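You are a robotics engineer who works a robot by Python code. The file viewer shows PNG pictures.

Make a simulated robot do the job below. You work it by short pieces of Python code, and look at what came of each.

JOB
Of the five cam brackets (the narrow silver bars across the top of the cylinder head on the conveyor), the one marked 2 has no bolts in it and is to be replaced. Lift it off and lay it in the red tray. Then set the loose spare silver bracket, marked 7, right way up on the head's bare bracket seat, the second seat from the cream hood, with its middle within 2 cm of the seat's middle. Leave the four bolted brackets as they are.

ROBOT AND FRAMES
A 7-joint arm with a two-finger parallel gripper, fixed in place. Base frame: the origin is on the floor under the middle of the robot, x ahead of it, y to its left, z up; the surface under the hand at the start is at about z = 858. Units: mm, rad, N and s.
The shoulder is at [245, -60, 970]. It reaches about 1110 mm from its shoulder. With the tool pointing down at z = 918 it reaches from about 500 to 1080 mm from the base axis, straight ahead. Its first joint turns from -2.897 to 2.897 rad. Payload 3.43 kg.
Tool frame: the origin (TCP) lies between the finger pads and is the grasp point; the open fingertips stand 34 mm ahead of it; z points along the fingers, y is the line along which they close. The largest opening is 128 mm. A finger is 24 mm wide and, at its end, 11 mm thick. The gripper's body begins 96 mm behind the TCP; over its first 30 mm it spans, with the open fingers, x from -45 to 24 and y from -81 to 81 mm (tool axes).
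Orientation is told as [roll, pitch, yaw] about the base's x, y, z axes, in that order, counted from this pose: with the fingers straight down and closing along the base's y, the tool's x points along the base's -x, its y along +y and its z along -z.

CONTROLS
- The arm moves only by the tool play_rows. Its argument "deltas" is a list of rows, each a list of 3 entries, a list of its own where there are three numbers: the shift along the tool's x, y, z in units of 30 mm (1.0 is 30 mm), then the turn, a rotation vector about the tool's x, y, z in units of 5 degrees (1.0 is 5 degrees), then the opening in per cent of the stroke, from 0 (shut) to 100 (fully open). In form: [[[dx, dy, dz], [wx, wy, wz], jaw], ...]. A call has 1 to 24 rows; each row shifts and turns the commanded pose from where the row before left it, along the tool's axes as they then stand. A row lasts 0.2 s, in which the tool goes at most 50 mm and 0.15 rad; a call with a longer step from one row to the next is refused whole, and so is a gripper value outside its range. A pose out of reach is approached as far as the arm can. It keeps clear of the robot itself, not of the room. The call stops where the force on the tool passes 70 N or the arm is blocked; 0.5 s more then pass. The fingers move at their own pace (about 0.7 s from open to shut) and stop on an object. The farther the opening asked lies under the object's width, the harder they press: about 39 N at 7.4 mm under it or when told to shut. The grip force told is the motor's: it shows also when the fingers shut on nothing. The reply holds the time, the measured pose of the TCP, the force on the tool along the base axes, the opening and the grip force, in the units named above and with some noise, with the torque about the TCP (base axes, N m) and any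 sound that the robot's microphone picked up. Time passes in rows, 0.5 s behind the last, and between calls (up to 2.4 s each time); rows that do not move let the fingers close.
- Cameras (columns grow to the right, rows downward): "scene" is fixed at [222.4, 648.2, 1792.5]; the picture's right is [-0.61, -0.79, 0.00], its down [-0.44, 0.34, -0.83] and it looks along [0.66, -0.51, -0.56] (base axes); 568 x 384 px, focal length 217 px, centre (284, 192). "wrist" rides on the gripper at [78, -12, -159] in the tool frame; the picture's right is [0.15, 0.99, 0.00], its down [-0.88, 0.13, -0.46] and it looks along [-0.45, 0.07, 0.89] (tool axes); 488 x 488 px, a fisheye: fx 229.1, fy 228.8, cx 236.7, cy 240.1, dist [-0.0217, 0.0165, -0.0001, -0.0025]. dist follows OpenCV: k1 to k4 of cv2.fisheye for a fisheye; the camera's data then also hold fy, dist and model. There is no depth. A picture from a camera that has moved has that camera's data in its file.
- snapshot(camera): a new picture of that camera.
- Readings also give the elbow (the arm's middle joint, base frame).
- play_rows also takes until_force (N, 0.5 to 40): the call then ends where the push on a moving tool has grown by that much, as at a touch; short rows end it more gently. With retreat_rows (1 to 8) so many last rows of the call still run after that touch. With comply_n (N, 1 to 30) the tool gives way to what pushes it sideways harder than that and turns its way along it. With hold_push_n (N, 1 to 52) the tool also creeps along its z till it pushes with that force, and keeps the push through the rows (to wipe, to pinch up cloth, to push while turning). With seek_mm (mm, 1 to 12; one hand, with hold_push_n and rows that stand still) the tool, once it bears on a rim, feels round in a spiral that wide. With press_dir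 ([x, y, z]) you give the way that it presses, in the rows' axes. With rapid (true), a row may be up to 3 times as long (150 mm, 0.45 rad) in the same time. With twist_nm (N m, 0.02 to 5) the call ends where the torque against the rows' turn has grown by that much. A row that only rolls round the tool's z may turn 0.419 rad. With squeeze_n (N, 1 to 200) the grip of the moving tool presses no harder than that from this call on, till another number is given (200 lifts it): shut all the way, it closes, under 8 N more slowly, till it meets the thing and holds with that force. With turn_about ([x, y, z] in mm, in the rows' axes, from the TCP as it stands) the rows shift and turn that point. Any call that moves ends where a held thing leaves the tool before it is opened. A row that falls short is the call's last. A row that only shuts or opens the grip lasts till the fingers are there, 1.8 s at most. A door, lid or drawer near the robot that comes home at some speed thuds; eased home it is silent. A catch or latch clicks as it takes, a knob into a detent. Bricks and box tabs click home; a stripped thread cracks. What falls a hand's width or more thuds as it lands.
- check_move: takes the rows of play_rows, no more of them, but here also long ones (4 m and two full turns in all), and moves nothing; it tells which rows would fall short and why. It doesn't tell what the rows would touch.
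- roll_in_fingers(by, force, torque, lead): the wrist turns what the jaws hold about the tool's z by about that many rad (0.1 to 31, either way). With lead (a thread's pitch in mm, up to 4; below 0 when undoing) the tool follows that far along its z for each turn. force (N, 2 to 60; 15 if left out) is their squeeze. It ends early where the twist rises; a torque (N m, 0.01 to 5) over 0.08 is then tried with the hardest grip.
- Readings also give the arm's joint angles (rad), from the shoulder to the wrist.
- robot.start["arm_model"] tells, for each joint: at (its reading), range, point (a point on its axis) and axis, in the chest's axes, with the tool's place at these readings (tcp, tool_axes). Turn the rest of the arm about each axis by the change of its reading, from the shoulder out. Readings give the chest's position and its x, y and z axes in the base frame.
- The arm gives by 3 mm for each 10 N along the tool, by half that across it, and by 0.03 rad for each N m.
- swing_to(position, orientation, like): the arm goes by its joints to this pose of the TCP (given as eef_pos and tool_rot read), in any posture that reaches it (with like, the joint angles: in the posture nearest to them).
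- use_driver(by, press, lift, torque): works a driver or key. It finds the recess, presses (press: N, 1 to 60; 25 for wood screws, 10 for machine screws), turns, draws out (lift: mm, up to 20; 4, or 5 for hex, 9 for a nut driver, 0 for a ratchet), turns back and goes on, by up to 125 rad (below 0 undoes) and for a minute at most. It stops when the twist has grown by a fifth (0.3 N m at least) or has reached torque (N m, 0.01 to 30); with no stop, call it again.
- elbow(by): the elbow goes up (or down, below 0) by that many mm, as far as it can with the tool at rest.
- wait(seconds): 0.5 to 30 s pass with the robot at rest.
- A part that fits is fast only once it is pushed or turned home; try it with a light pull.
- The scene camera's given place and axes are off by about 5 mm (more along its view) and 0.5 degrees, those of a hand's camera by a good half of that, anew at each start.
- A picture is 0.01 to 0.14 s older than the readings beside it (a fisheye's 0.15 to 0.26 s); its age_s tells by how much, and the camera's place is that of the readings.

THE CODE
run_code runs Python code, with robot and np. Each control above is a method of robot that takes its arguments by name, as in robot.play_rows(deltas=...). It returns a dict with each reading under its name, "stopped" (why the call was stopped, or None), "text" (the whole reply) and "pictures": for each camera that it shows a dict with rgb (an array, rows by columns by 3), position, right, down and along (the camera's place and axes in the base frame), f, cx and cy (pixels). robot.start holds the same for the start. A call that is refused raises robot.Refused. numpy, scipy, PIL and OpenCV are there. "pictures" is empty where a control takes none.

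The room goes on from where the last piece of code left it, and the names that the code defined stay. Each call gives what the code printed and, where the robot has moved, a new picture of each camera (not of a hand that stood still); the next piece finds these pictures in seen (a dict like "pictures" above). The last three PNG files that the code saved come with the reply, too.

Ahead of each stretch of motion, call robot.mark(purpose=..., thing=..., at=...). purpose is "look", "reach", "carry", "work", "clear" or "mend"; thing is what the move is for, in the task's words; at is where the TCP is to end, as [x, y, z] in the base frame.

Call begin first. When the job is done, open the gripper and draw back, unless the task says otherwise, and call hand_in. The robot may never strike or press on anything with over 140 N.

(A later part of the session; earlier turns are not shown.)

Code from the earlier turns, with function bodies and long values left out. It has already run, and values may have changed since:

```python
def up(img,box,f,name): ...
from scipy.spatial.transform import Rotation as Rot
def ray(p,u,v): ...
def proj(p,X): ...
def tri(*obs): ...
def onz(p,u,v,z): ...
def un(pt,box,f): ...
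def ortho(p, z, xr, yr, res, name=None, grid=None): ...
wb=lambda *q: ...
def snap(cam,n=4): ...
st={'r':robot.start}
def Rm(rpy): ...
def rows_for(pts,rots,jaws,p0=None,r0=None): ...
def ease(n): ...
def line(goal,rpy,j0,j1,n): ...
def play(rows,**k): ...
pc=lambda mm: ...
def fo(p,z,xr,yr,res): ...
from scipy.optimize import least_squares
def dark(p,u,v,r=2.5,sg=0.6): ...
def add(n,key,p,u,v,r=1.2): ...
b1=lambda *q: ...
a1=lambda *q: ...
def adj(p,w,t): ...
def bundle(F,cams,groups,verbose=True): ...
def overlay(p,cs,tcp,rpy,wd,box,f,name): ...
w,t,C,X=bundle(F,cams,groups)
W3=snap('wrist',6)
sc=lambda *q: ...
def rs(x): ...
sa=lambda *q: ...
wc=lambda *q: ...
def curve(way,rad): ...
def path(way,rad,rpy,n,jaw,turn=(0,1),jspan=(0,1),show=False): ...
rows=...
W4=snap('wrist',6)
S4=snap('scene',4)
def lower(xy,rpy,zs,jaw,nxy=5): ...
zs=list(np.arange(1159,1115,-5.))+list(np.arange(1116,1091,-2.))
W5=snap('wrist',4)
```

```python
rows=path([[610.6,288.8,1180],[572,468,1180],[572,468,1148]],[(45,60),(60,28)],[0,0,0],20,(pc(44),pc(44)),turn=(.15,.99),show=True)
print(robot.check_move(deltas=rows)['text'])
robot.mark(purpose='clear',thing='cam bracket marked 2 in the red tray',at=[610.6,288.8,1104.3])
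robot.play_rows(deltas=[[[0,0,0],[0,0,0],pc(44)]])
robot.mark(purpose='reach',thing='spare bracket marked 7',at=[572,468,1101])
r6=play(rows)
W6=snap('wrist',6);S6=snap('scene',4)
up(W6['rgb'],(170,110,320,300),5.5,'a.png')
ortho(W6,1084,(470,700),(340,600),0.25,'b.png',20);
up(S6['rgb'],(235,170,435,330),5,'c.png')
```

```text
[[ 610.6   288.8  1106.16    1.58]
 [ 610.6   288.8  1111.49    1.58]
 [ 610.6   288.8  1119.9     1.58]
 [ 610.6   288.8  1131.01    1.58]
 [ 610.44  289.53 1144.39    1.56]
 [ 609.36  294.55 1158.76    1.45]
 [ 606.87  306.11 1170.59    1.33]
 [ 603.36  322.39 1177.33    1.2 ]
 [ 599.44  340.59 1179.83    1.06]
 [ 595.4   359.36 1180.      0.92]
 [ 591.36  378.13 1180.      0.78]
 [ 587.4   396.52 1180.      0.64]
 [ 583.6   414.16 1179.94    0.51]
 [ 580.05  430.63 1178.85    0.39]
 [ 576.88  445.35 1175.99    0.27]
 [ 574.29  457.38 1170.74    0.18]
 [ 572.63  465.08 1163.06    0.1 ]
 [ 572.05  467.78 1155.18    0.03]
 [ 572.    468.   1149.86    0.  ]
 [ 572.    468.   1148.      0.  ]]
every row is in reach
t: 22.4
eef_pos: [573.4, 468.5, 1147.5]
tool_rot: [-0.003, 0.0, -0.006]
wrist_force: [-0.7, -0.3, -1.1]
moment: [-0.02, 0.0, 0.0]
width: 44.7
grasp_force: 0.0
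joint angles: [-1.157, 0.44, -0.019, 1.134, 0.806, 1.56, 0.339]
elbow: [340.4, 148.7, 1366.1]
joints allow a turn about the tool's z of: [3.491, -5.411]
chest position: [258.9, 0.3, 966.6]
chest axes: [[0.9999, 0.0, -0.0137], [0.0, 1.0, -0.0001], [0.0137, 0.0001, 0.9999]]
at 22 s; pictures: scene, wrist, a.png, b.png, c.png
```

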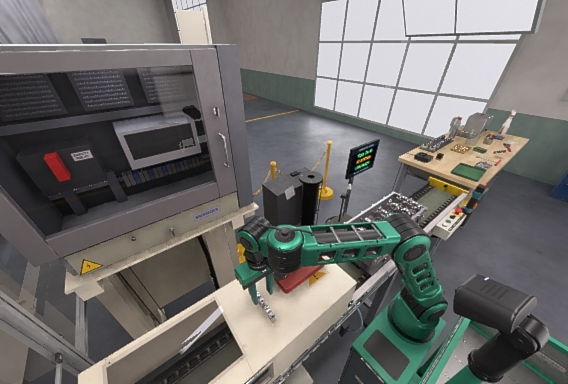

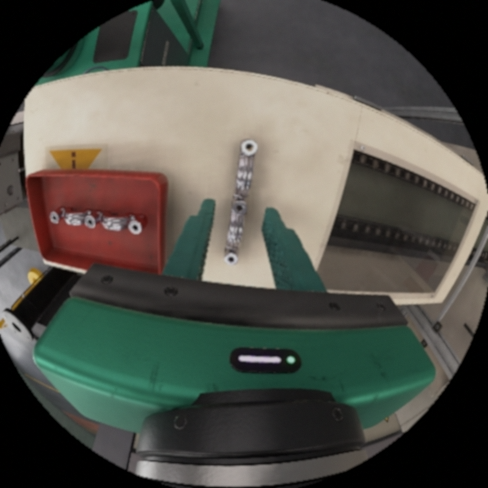

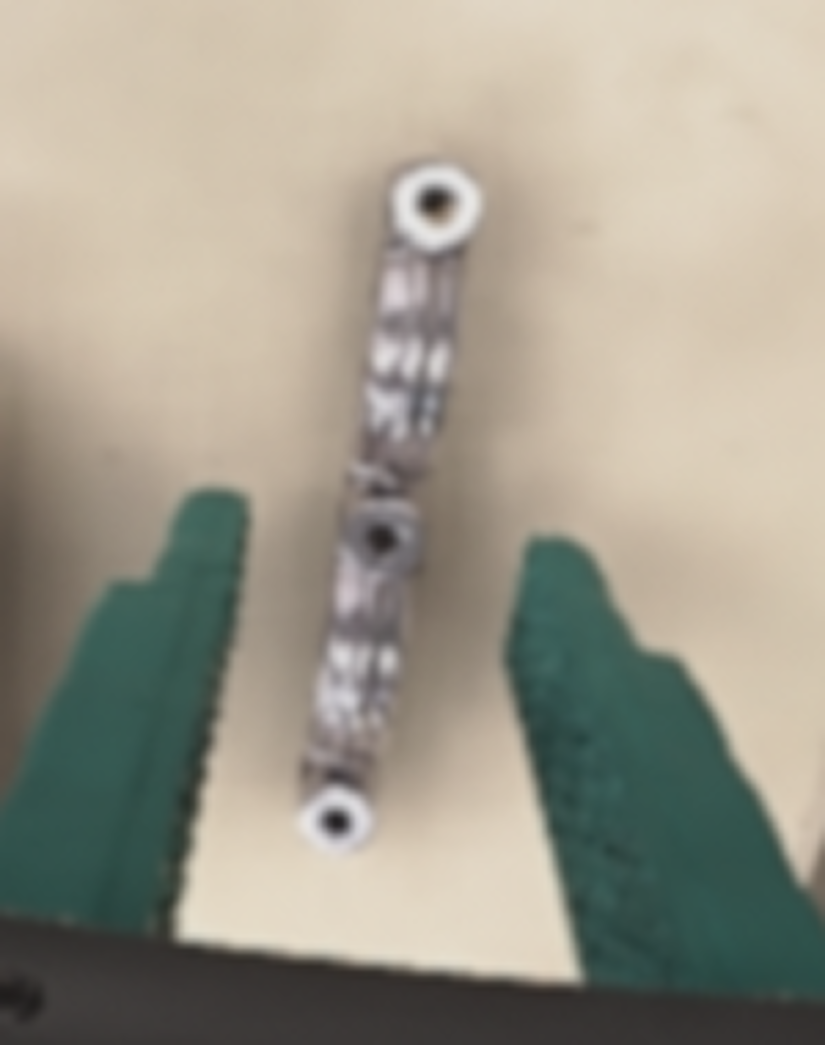

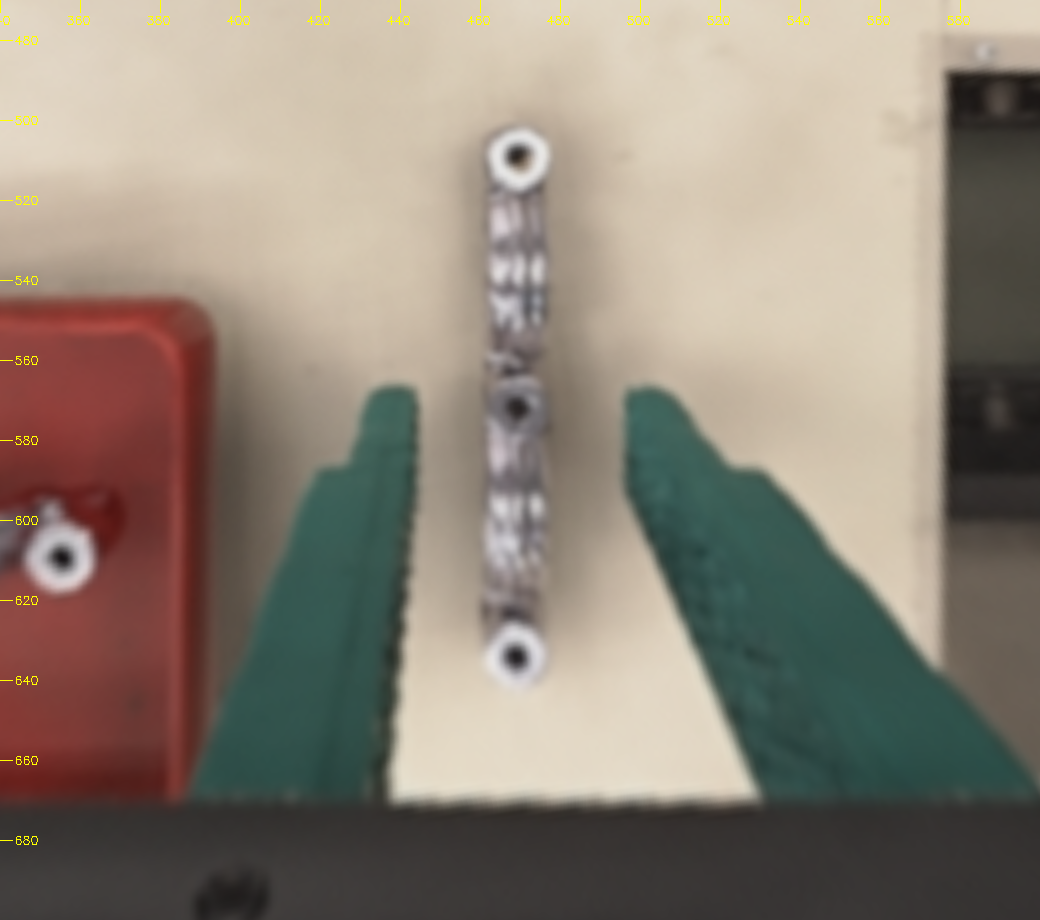

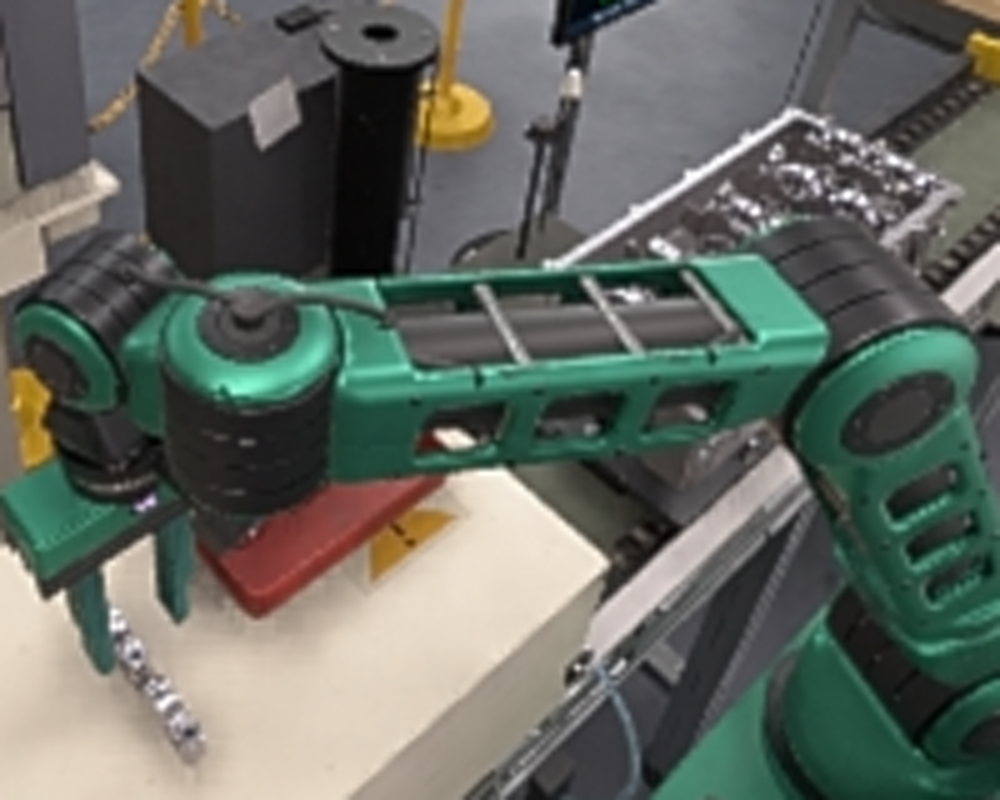

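```python
robot.mark(purpose='reach',thing='spare bracket marked 7',at=[573.5,468.7,1101])
r7=play(line([573.5,468.7,1101],[-0.002,0,-0.004],pc(44),pc(34),6)+[[[0,0,0],[0,0,0],0]])
W7=snap('wrist',6)
up(W7['rgb'],(110,100,380,300),4,'a.png')
for p in (W3,W5,W7): print(np.round(dark(p,251,153,4),2),np.round(dark(p,238.5,227,4),2))
rows=path([[573.5,468.7,1190],[574.5,-231.5,1185],[574.5,-231.5,1095]],[(50,70),(130,75)],[0,0,0],24,(0,0),show=True)
print(robot.check_move(deltas=rows)['text'])
```

```text
t: 24.5
eef_pos: [572.2, 470.5, 1100.9]
tool_rot: [-0.003, 0.0, 0.002]
wrist_force: [0.2, 0.1, 0.3]
moment: [-0.03, -0.04, -0.04]
width: 15.6
grasp_force: 38.8
joint angles: [-0.984, 0.443, 0.269, 1.246, 0.874, 1.405, 0.354]
elbow: [364.1, 140.1, 1364.6]
joints allow a turn about the tool's z of: [3.142, -5.236]
chest position: [259.0, 0.3, 966.6]
chest axes: [[0.9999, 0.0, -0.0137], [0.0, 1.0, 0.0], [0.0137, 0.0, 0.9999]]
[252.5 152.3] [238.3 227.3]
[250.2  152.35] [238.85 227.35]
[250.3  151.55] [239.45 227.85]
[[ 572.26  470.42 1105.06    0.  ]
 [ 572.44  470.17 1117.06    0.  ]
 [ 572.71  469.79 1136.19    0.  ]
 [ 573.08  465.24 1161.12    0.  ]
 [ 573.42  443.   1182.1     0.  ]
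 [ 573.58  407.7  1189.34    0.  ]
 [ 573.65  367.16 1189.27    0.  ]
 [ 573.71  323.07 1188.96    0.  ]
 [ 573.78  276.11 1188.62    0.  ]
 [ 573.85  227.02 1188.27    0.  ]
 [ 573.92  176.5  1187.91    0.  ]
 [ 573.99  125.27 1187.55    0.  ]
 [ 574.06   74.04 1187.18    0.  ]
 [ 574.14   23.52 1186.82    0.  ]
 [ 574.21  -25.57 1186.47    0.  ]
 [ 574.27  -72.52 1186.14    0.  ]
 [ 574.34 -116.61 1185.53    0.  ]
 [ 574.39 -156.87 1181.13    0.  ]
 [ 574.44 -191.42 1170.44    0.  ]
 [ 574.48 -216.59 1152.27    0.  ]
 [ 574.5  -228.78 1130.05    0.  ]
 [ 574.5  -231.46 1111.17    0.  ]
 [ 574.5  -231.5  1099.16    0.  ]
 [ 574.5  -231.5  1095.      0.  ]]
every row is in reach
at 25 s; pictures: scene, wrist, a.png
```

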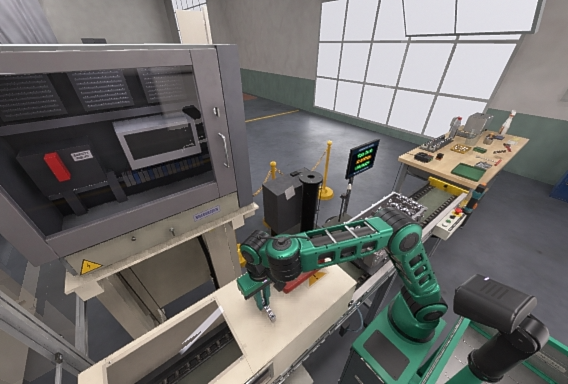

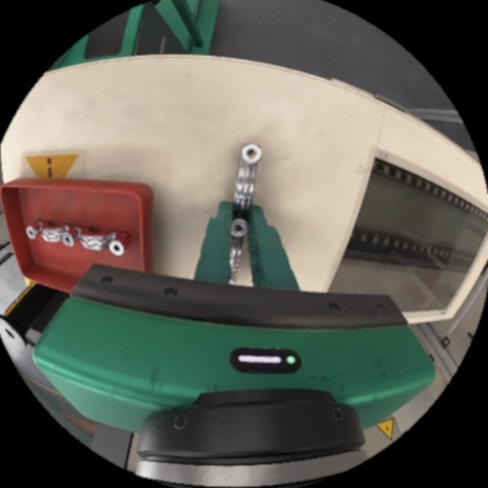

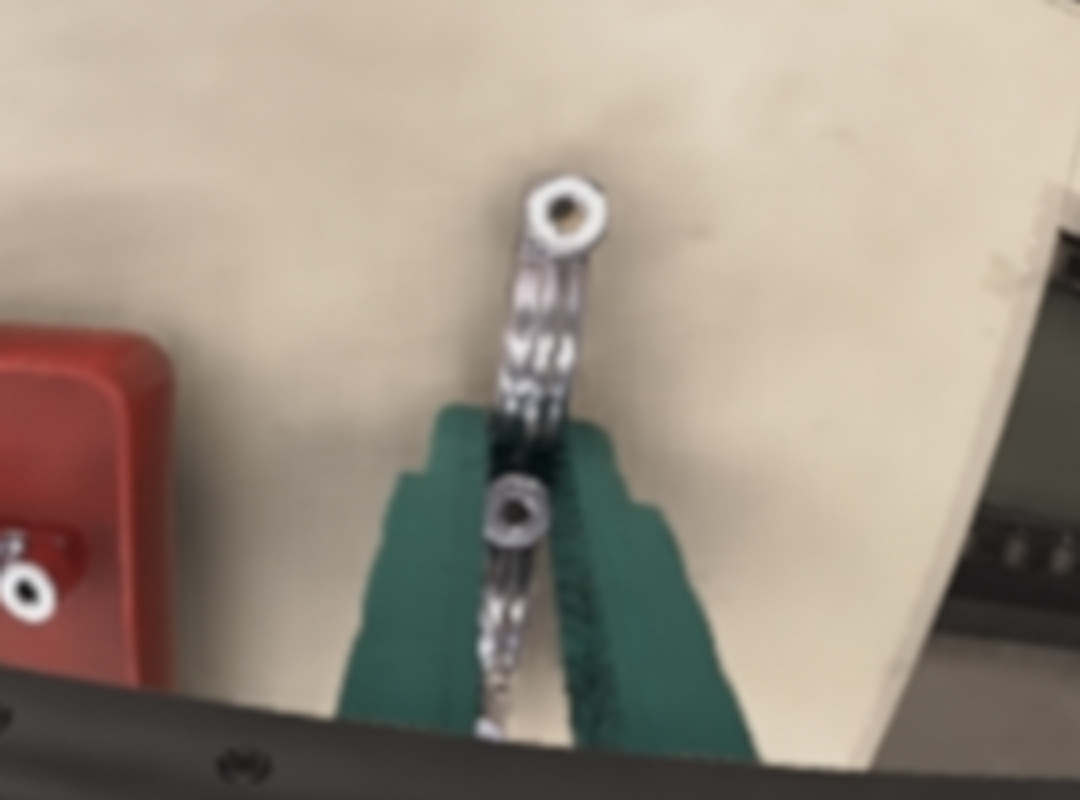

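```python
ease0=ease
def ease(n):
    t=(np.arange(n)+.5)/n;v=np.sin(np.clip(np.minimum(t,1-t)/.33,0,1)*np.pi/2);return np.cumsum(v)/v.sum()
rows=path([[572.2,470.5,1185],[574.5,-231.5,1185],[574.5,-231.5,1080]],[(50,70),(130,80)],[0,0,0],24,(0,0))
ease=ease0
print(max(np.linalg.norm(r[0])*30 for r in rows))
robot.mark(purpose='carry',thing='spare bracket marked 7 to the bare bracket seat',at=[574.5,-231.5,1051])
r8=play(rows)
W8=snap('wrist',6)
up(W8['rgb'],(110,100,380,300),4,'a.png')
ortho(W8,1008,(470,700),(-360,-100),0.25,'b.png',20);
ortho(W3,1008,(470,700),(-360,-100),0.25,'c.png',20);
```

```text
45.526099454859185
t: 31.2
eef_pos: [574.6, -234.0, 1077.3]
tool_rot: [-0.001, 0.002, -0.003]
wrist_force: [0.1, -0.4, -1.1]
moment: [0.0, 0.0, -0.03]
width: 15.6
grasp_force: 38.9
joint angles: [2.042, 0.459, 2.173, 2.035, 1.1, 1.145, -0.88]
elbow: [193.5, -237.0, 1389.4]
joints allow a turn about the tool's z of: [3.84, -2.269]
chest position: [259.0, 0.2, 966.6]
chest axes: [[0.9999, 0.0, -0.0137], [0.0, 1.0, 0.0], [0.0137, 0.0, 0.9999]]
at 31 s; pictures: scene, wrist, a.png, b.png, c.png
```

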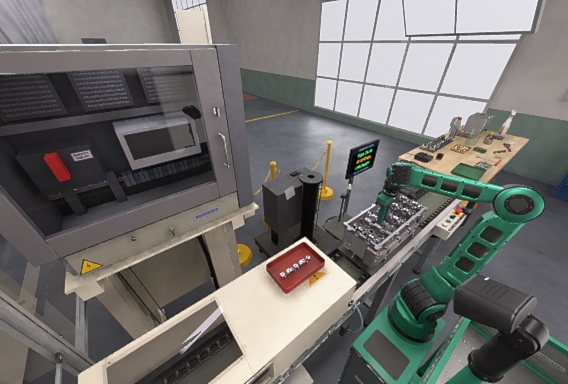

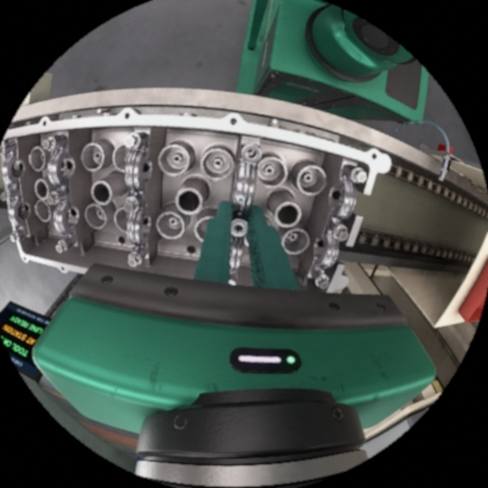

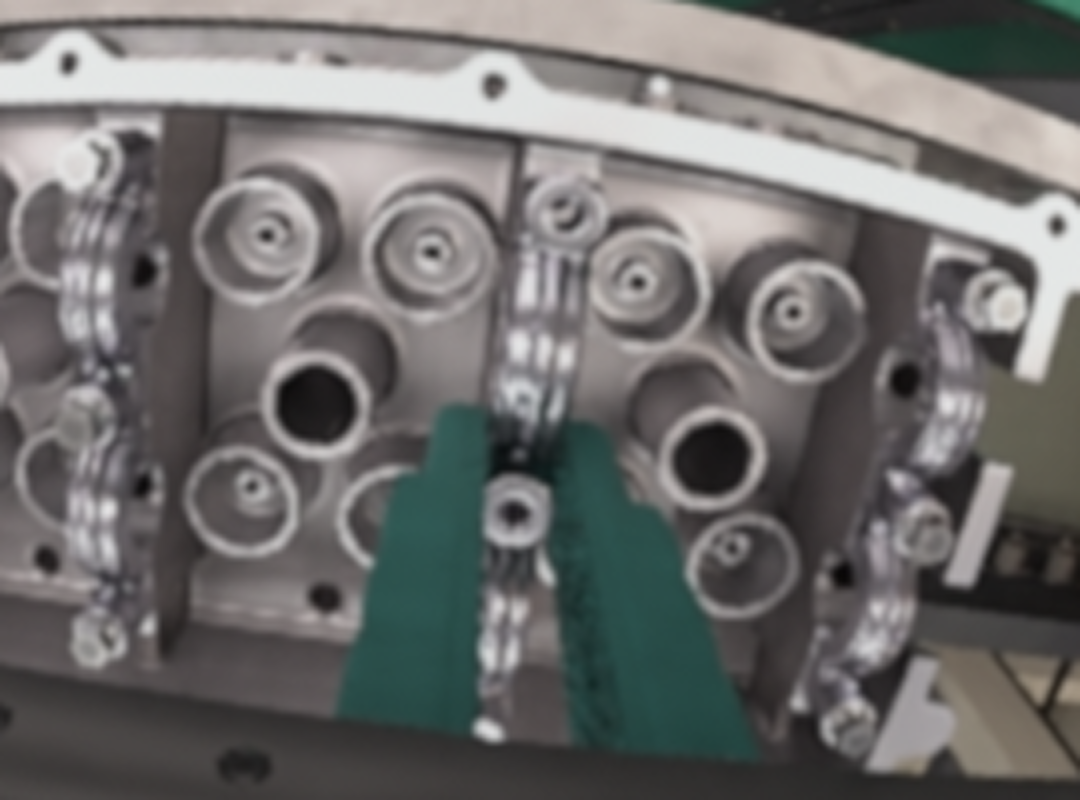

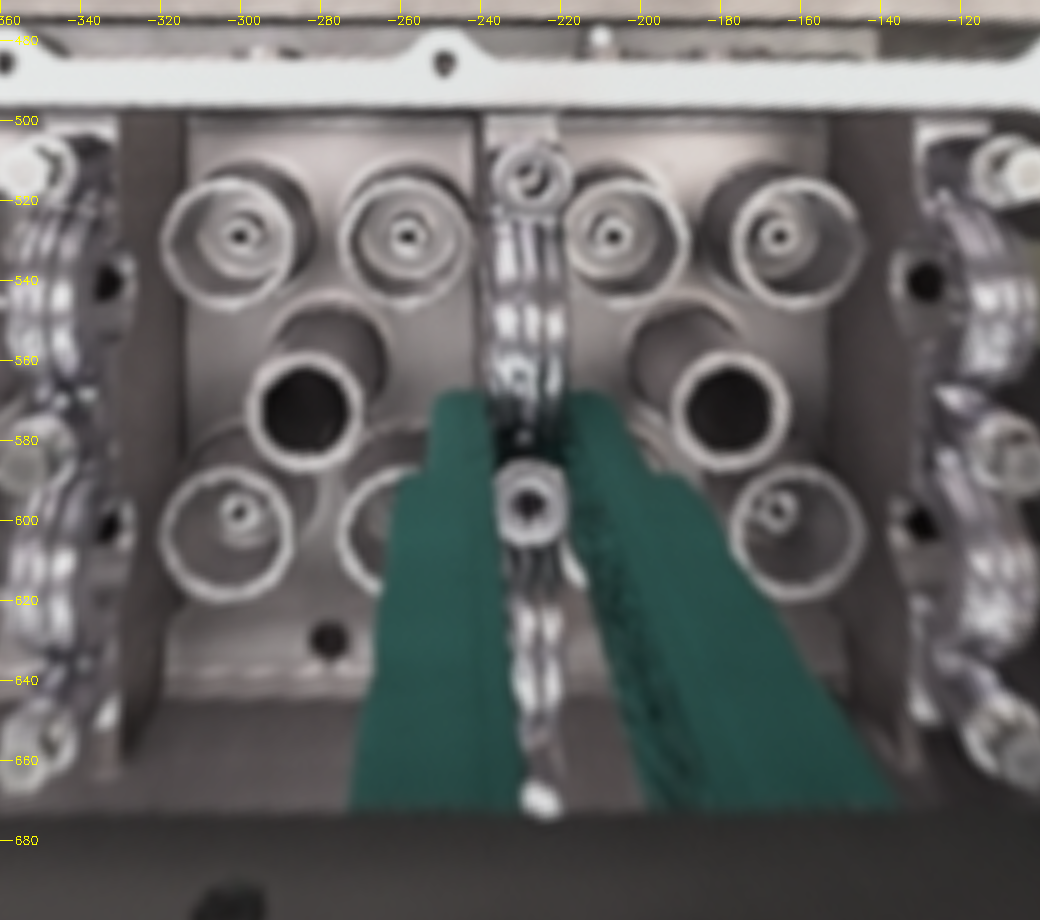

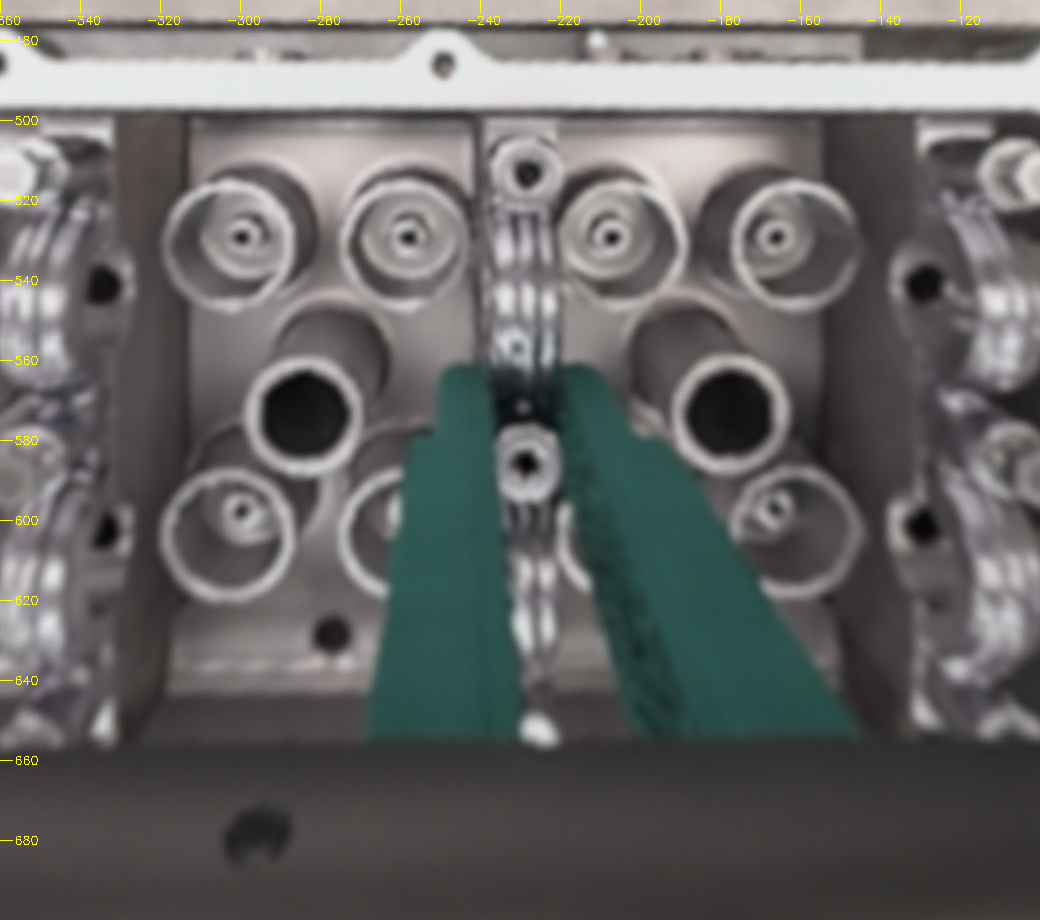

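```python
def pnp(p,names):
    q=adj(p,w,t);ob={}
    for n in names:
        uv=proj(q,X[n]);ob[n]=dark(p,*uv,2.5)
    def rs(x):
        q=adj(p,w+x[:3],t+x[3:]);return np.concatenate([x[:3]/.002,x[3:]/3]+[(proj(q,X[n])-ob[n])/.3 for n in ob])
    so=least_squares(rs,np.zeros(6),x_scale='jac',loss='soft_l1');print(so.x.round(4),(so.fun[6:]*.3).round(1))
    return adj(p,w+so.x[:3],t+so.x[3:])
nm=['A','B','C','E','v1','v2','v3','v4','v5','fh2']
Q3=pnp(W3,nm);Q8=pnp(W8,nm)
print(Q3['position'],Q8['position'],W3['position'],W8['position'])
Bm=lambda q:np.stack([q['right'],q['down'],q['along']],1)
for n in ('b_n','b_m','b_f'):
    loc=np.linalg.inv(Bm(Q3))@(X[n]-Q3['position']);print(n,proj(Q3,X[n]).round(1),'need',(X[n]-(Q8['position']+Bm(Q8)@loc)).round(1))
print(Rot.from_matrix(Bm(Q3)@Bm(Q8).T).as_rotvec().round(4))
```

```text
[-0.0011  0.0011  0.0018 -0.5749 -2.4805  1.402 ] [ 0.  -0.1 -0.2  1.1  0.  -0.4  0.2 -0.2 -0.1 -0.  -0.2 -0.1  0.1 -0.
  0.3  0.2 -0.3 -0.1  0.8  0.4]
[-0.0004 -0.0001  0.0014 -0.8678 -1.4049  0.6413] [-0.1 -0.1 -0.   0.6 -0.1 -0.5  0.1 -0.1 -0.  -0.1 -0.1 -0.1  0.   0.1
  0.1  0.2 -0.1 -0.   0.4  0.2]
[ 495.73410807 -242.87656203 1208.98356698] [ 495.88141082 -244.46259168 1233.14636816] [ 497.3 -242.1 1211.4] [ 496.8 -243.5 1234.4]
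b_n [251.2 152.3] need [ -0.2   1.2 -24.2]
b_m [238.5 227.5] need [ -0.2   1.4 -24.2]
b_f [228.6 285.6] need [ -0.2   1.6 -24.2]
[-0.0026  0.0001  0.0034]
at 31 s; pictures: none, as the robot has not moved
```

```python
robot.mark(purpose='carry',thing='spare bracket marked 7 to the bare bracket seat',at=[574.4,-232.6,1052])
zs=[1073,1068.5,1064,1060,1057,1055,1053,1051,1049,1047,1045,1043]
r9=play(lower([574.4,-232.6],[-0.001,0.002,-0.001],zs,0,nxy=3),until_force=4)
W9=snap('wrist',6)
up(W9['rgb'],(110,100,380,300),4,'a.png')
Q9=pnp(W9,nm)
for n in ('b_n','b_m','b_f'):
    loc=np.linalg.inv(Bm(Q3))@(X[n]-Q3['position']);print(n,'need',(X[n]-(Q9['position']+Bm(Q9)@loc)).round(1))
```

```text
t: 33.5
eef_pos: [573.2, -231.2, 1052.8]
tool_rot: [-0.003, 0.002, -0.003]
wrist_force: [0.0, 0.9, -1.9]
moment: [-0.02, 0.02, -0.01]
width: 15.6
grasp_force: 38.5
joint angles: [2.002, 0.499, 2.149, 2.094, 1.065, 1.091, -0.806]
elbow: [194.9, -253.7, 1384.8]
joints allow a turn about the tool's z of: [3.84, -2.269]
chest position: [258.9, 0.2, 966.6]
chest axes: [[0.9999, 0.0, -0.0137], [0.0, 1.0, 0.0001], [0.0137, -0.0001, 0.9999]]
stopped in row 9: the force on the tool changed by as much as was asked; the commanded pose now lies on the row's line, as far along as the tool got
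[-0.     -0.0003  0.002   0.276  -1.6209  0.3692] [-0.1 -0.1  0.1  1.1  0.  -0.2  0.  -0.1 -0.1 -0.1 -0.4 -0.1  0.  -0.
  0.2  0.1 -0.3  0.   1.   0.1]
b_n need [ 0.1 -0.1 -0.9]
b_m need [ 0.1  0.1 -0.9]
b_f need [ 0.1  0.3 -1. ]
at 34 s; pictures: scene, wrist, a.png
```

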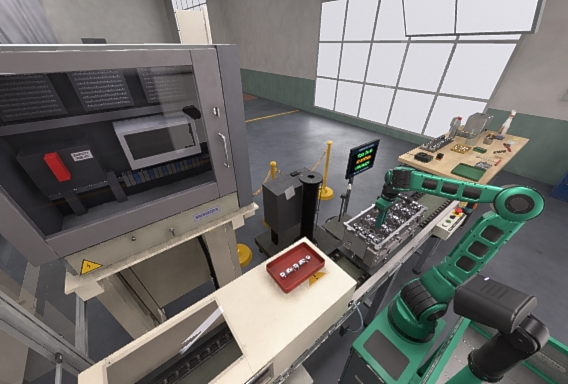

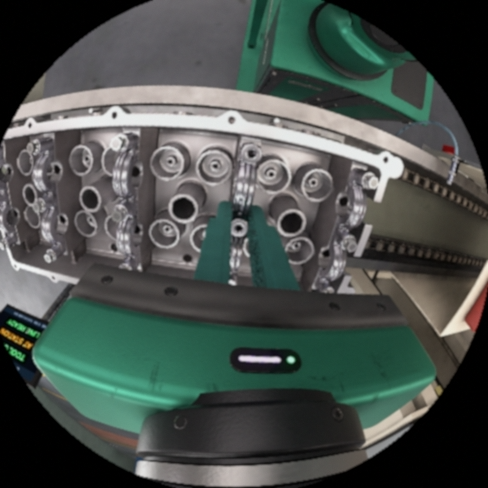

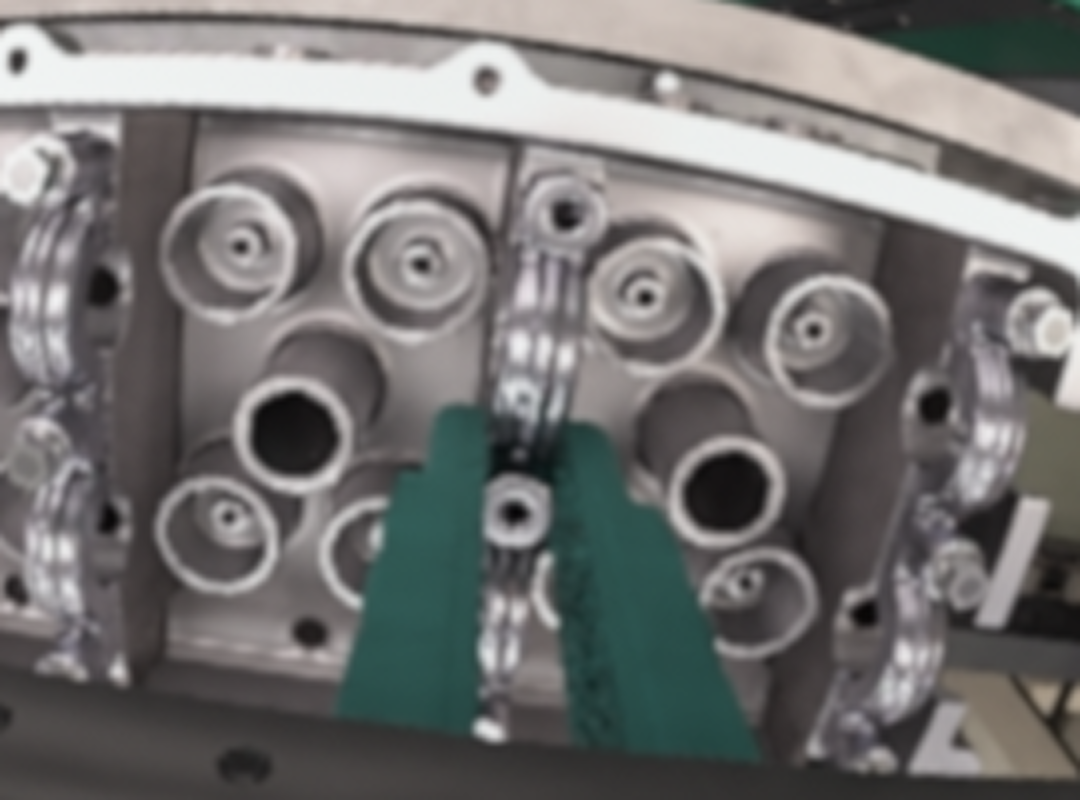

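```python
robot.mark(purpose='clear',thing='spare bracket marked 7 on its seat',at=[573.2,-231.2,1200])
r10=play([[[0,0,0],[0,0,0],pc(42)]]+line([573.2,-231.2,1200],r9['tool_rot'],pc(42),pc(90),9))
W10=snap('wrist',6);S10=snap('scene',6)
Q10=pnp(W10,nm)
for n in ('b_n','b_m','b_f'):
    uv=dark(W10,*proj(Q10,X[n]),2);print(n,(onz(Q10,*uv,X[n][2])-X[n]).round(1))
ortho(Q10,1033,(460,710),(-580,-70),0.42,'a.png',20);
up(S10['rgb'],(235,170,435,330),5,'b.png')
```

```text
t: 36.6
eef_pos: [570.6, -231.9, 1199.5]
tool_rot: [0.005, -0.007, -0.004]
wrist_force: [-0.8, 0.0, 0.4]
moment: [-0.01, 0.0, 0.03]
width: 91.0
grasp_force: 0.1
joint angles: [2.398, 0.154, 2.293, 1.665, 1.47, 1.461, -1.567]
elbow: [232.7, -111.4, 1425.8]
joints allow a turn about the tool's z of: [4.538, -1.745]
chest position: [258.9, 0.2, 966.6]
chest axes: [[0.9999, 0.0, -0.0136], [0.0, 1.0, 0.0001], [0.0136, -0.0001, 0.9999]]
[ 0.0008  0.0006 -0.0018  0.3408 -1.2208 -1.116 ] [-0.2 -0.1 -0.1  0.1 -0.1 -0.  -0.2  0.2  0.1  0.1  0.   0.2  0.2 -0.2
  0.1  0.1  0.5 -1.5 -0.2 -0. ]
b_n [-0.1  0.1  0. ]
b_m [-0.5 -0.9  0. ]
b_f [-0.5 -1.4  0. ]
at 37 s; pictures: scene, wrist, a.png, b.png
```

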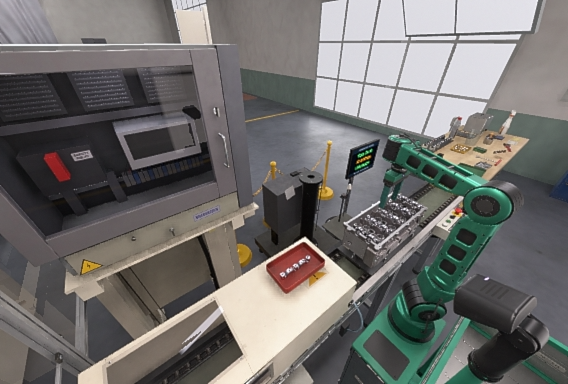

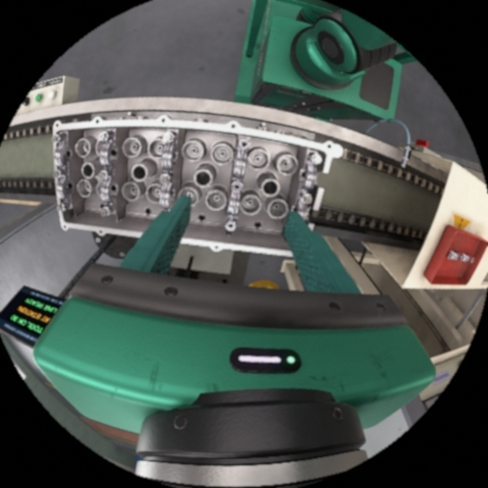

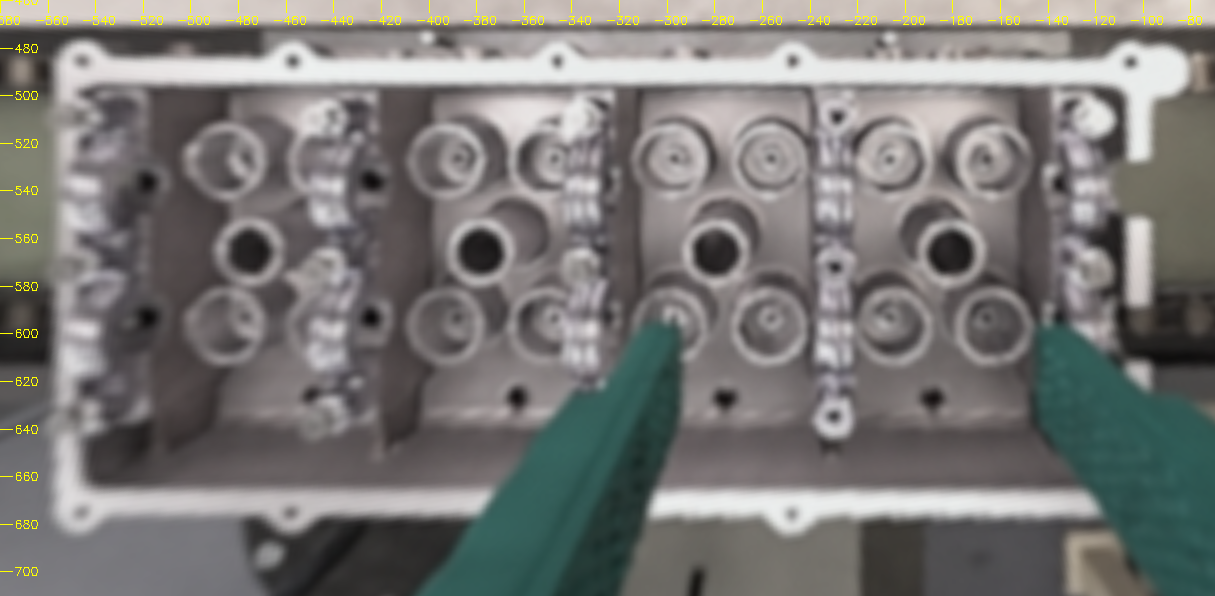

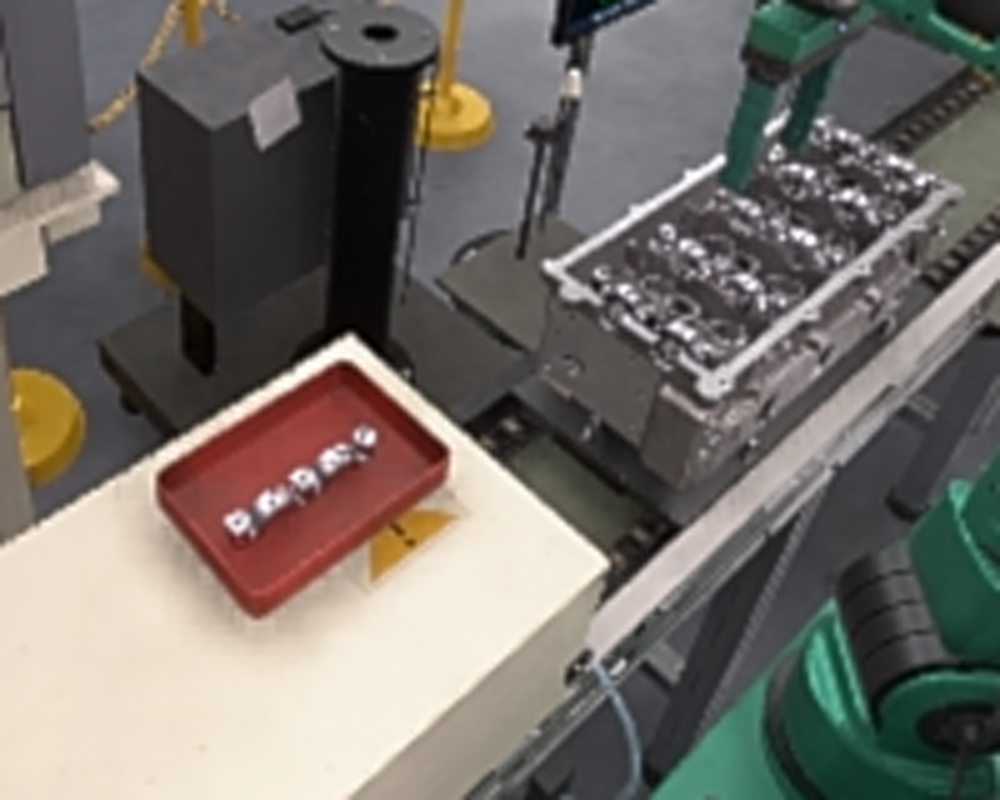

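Request:
hand_in()

```text
Handed in.
```

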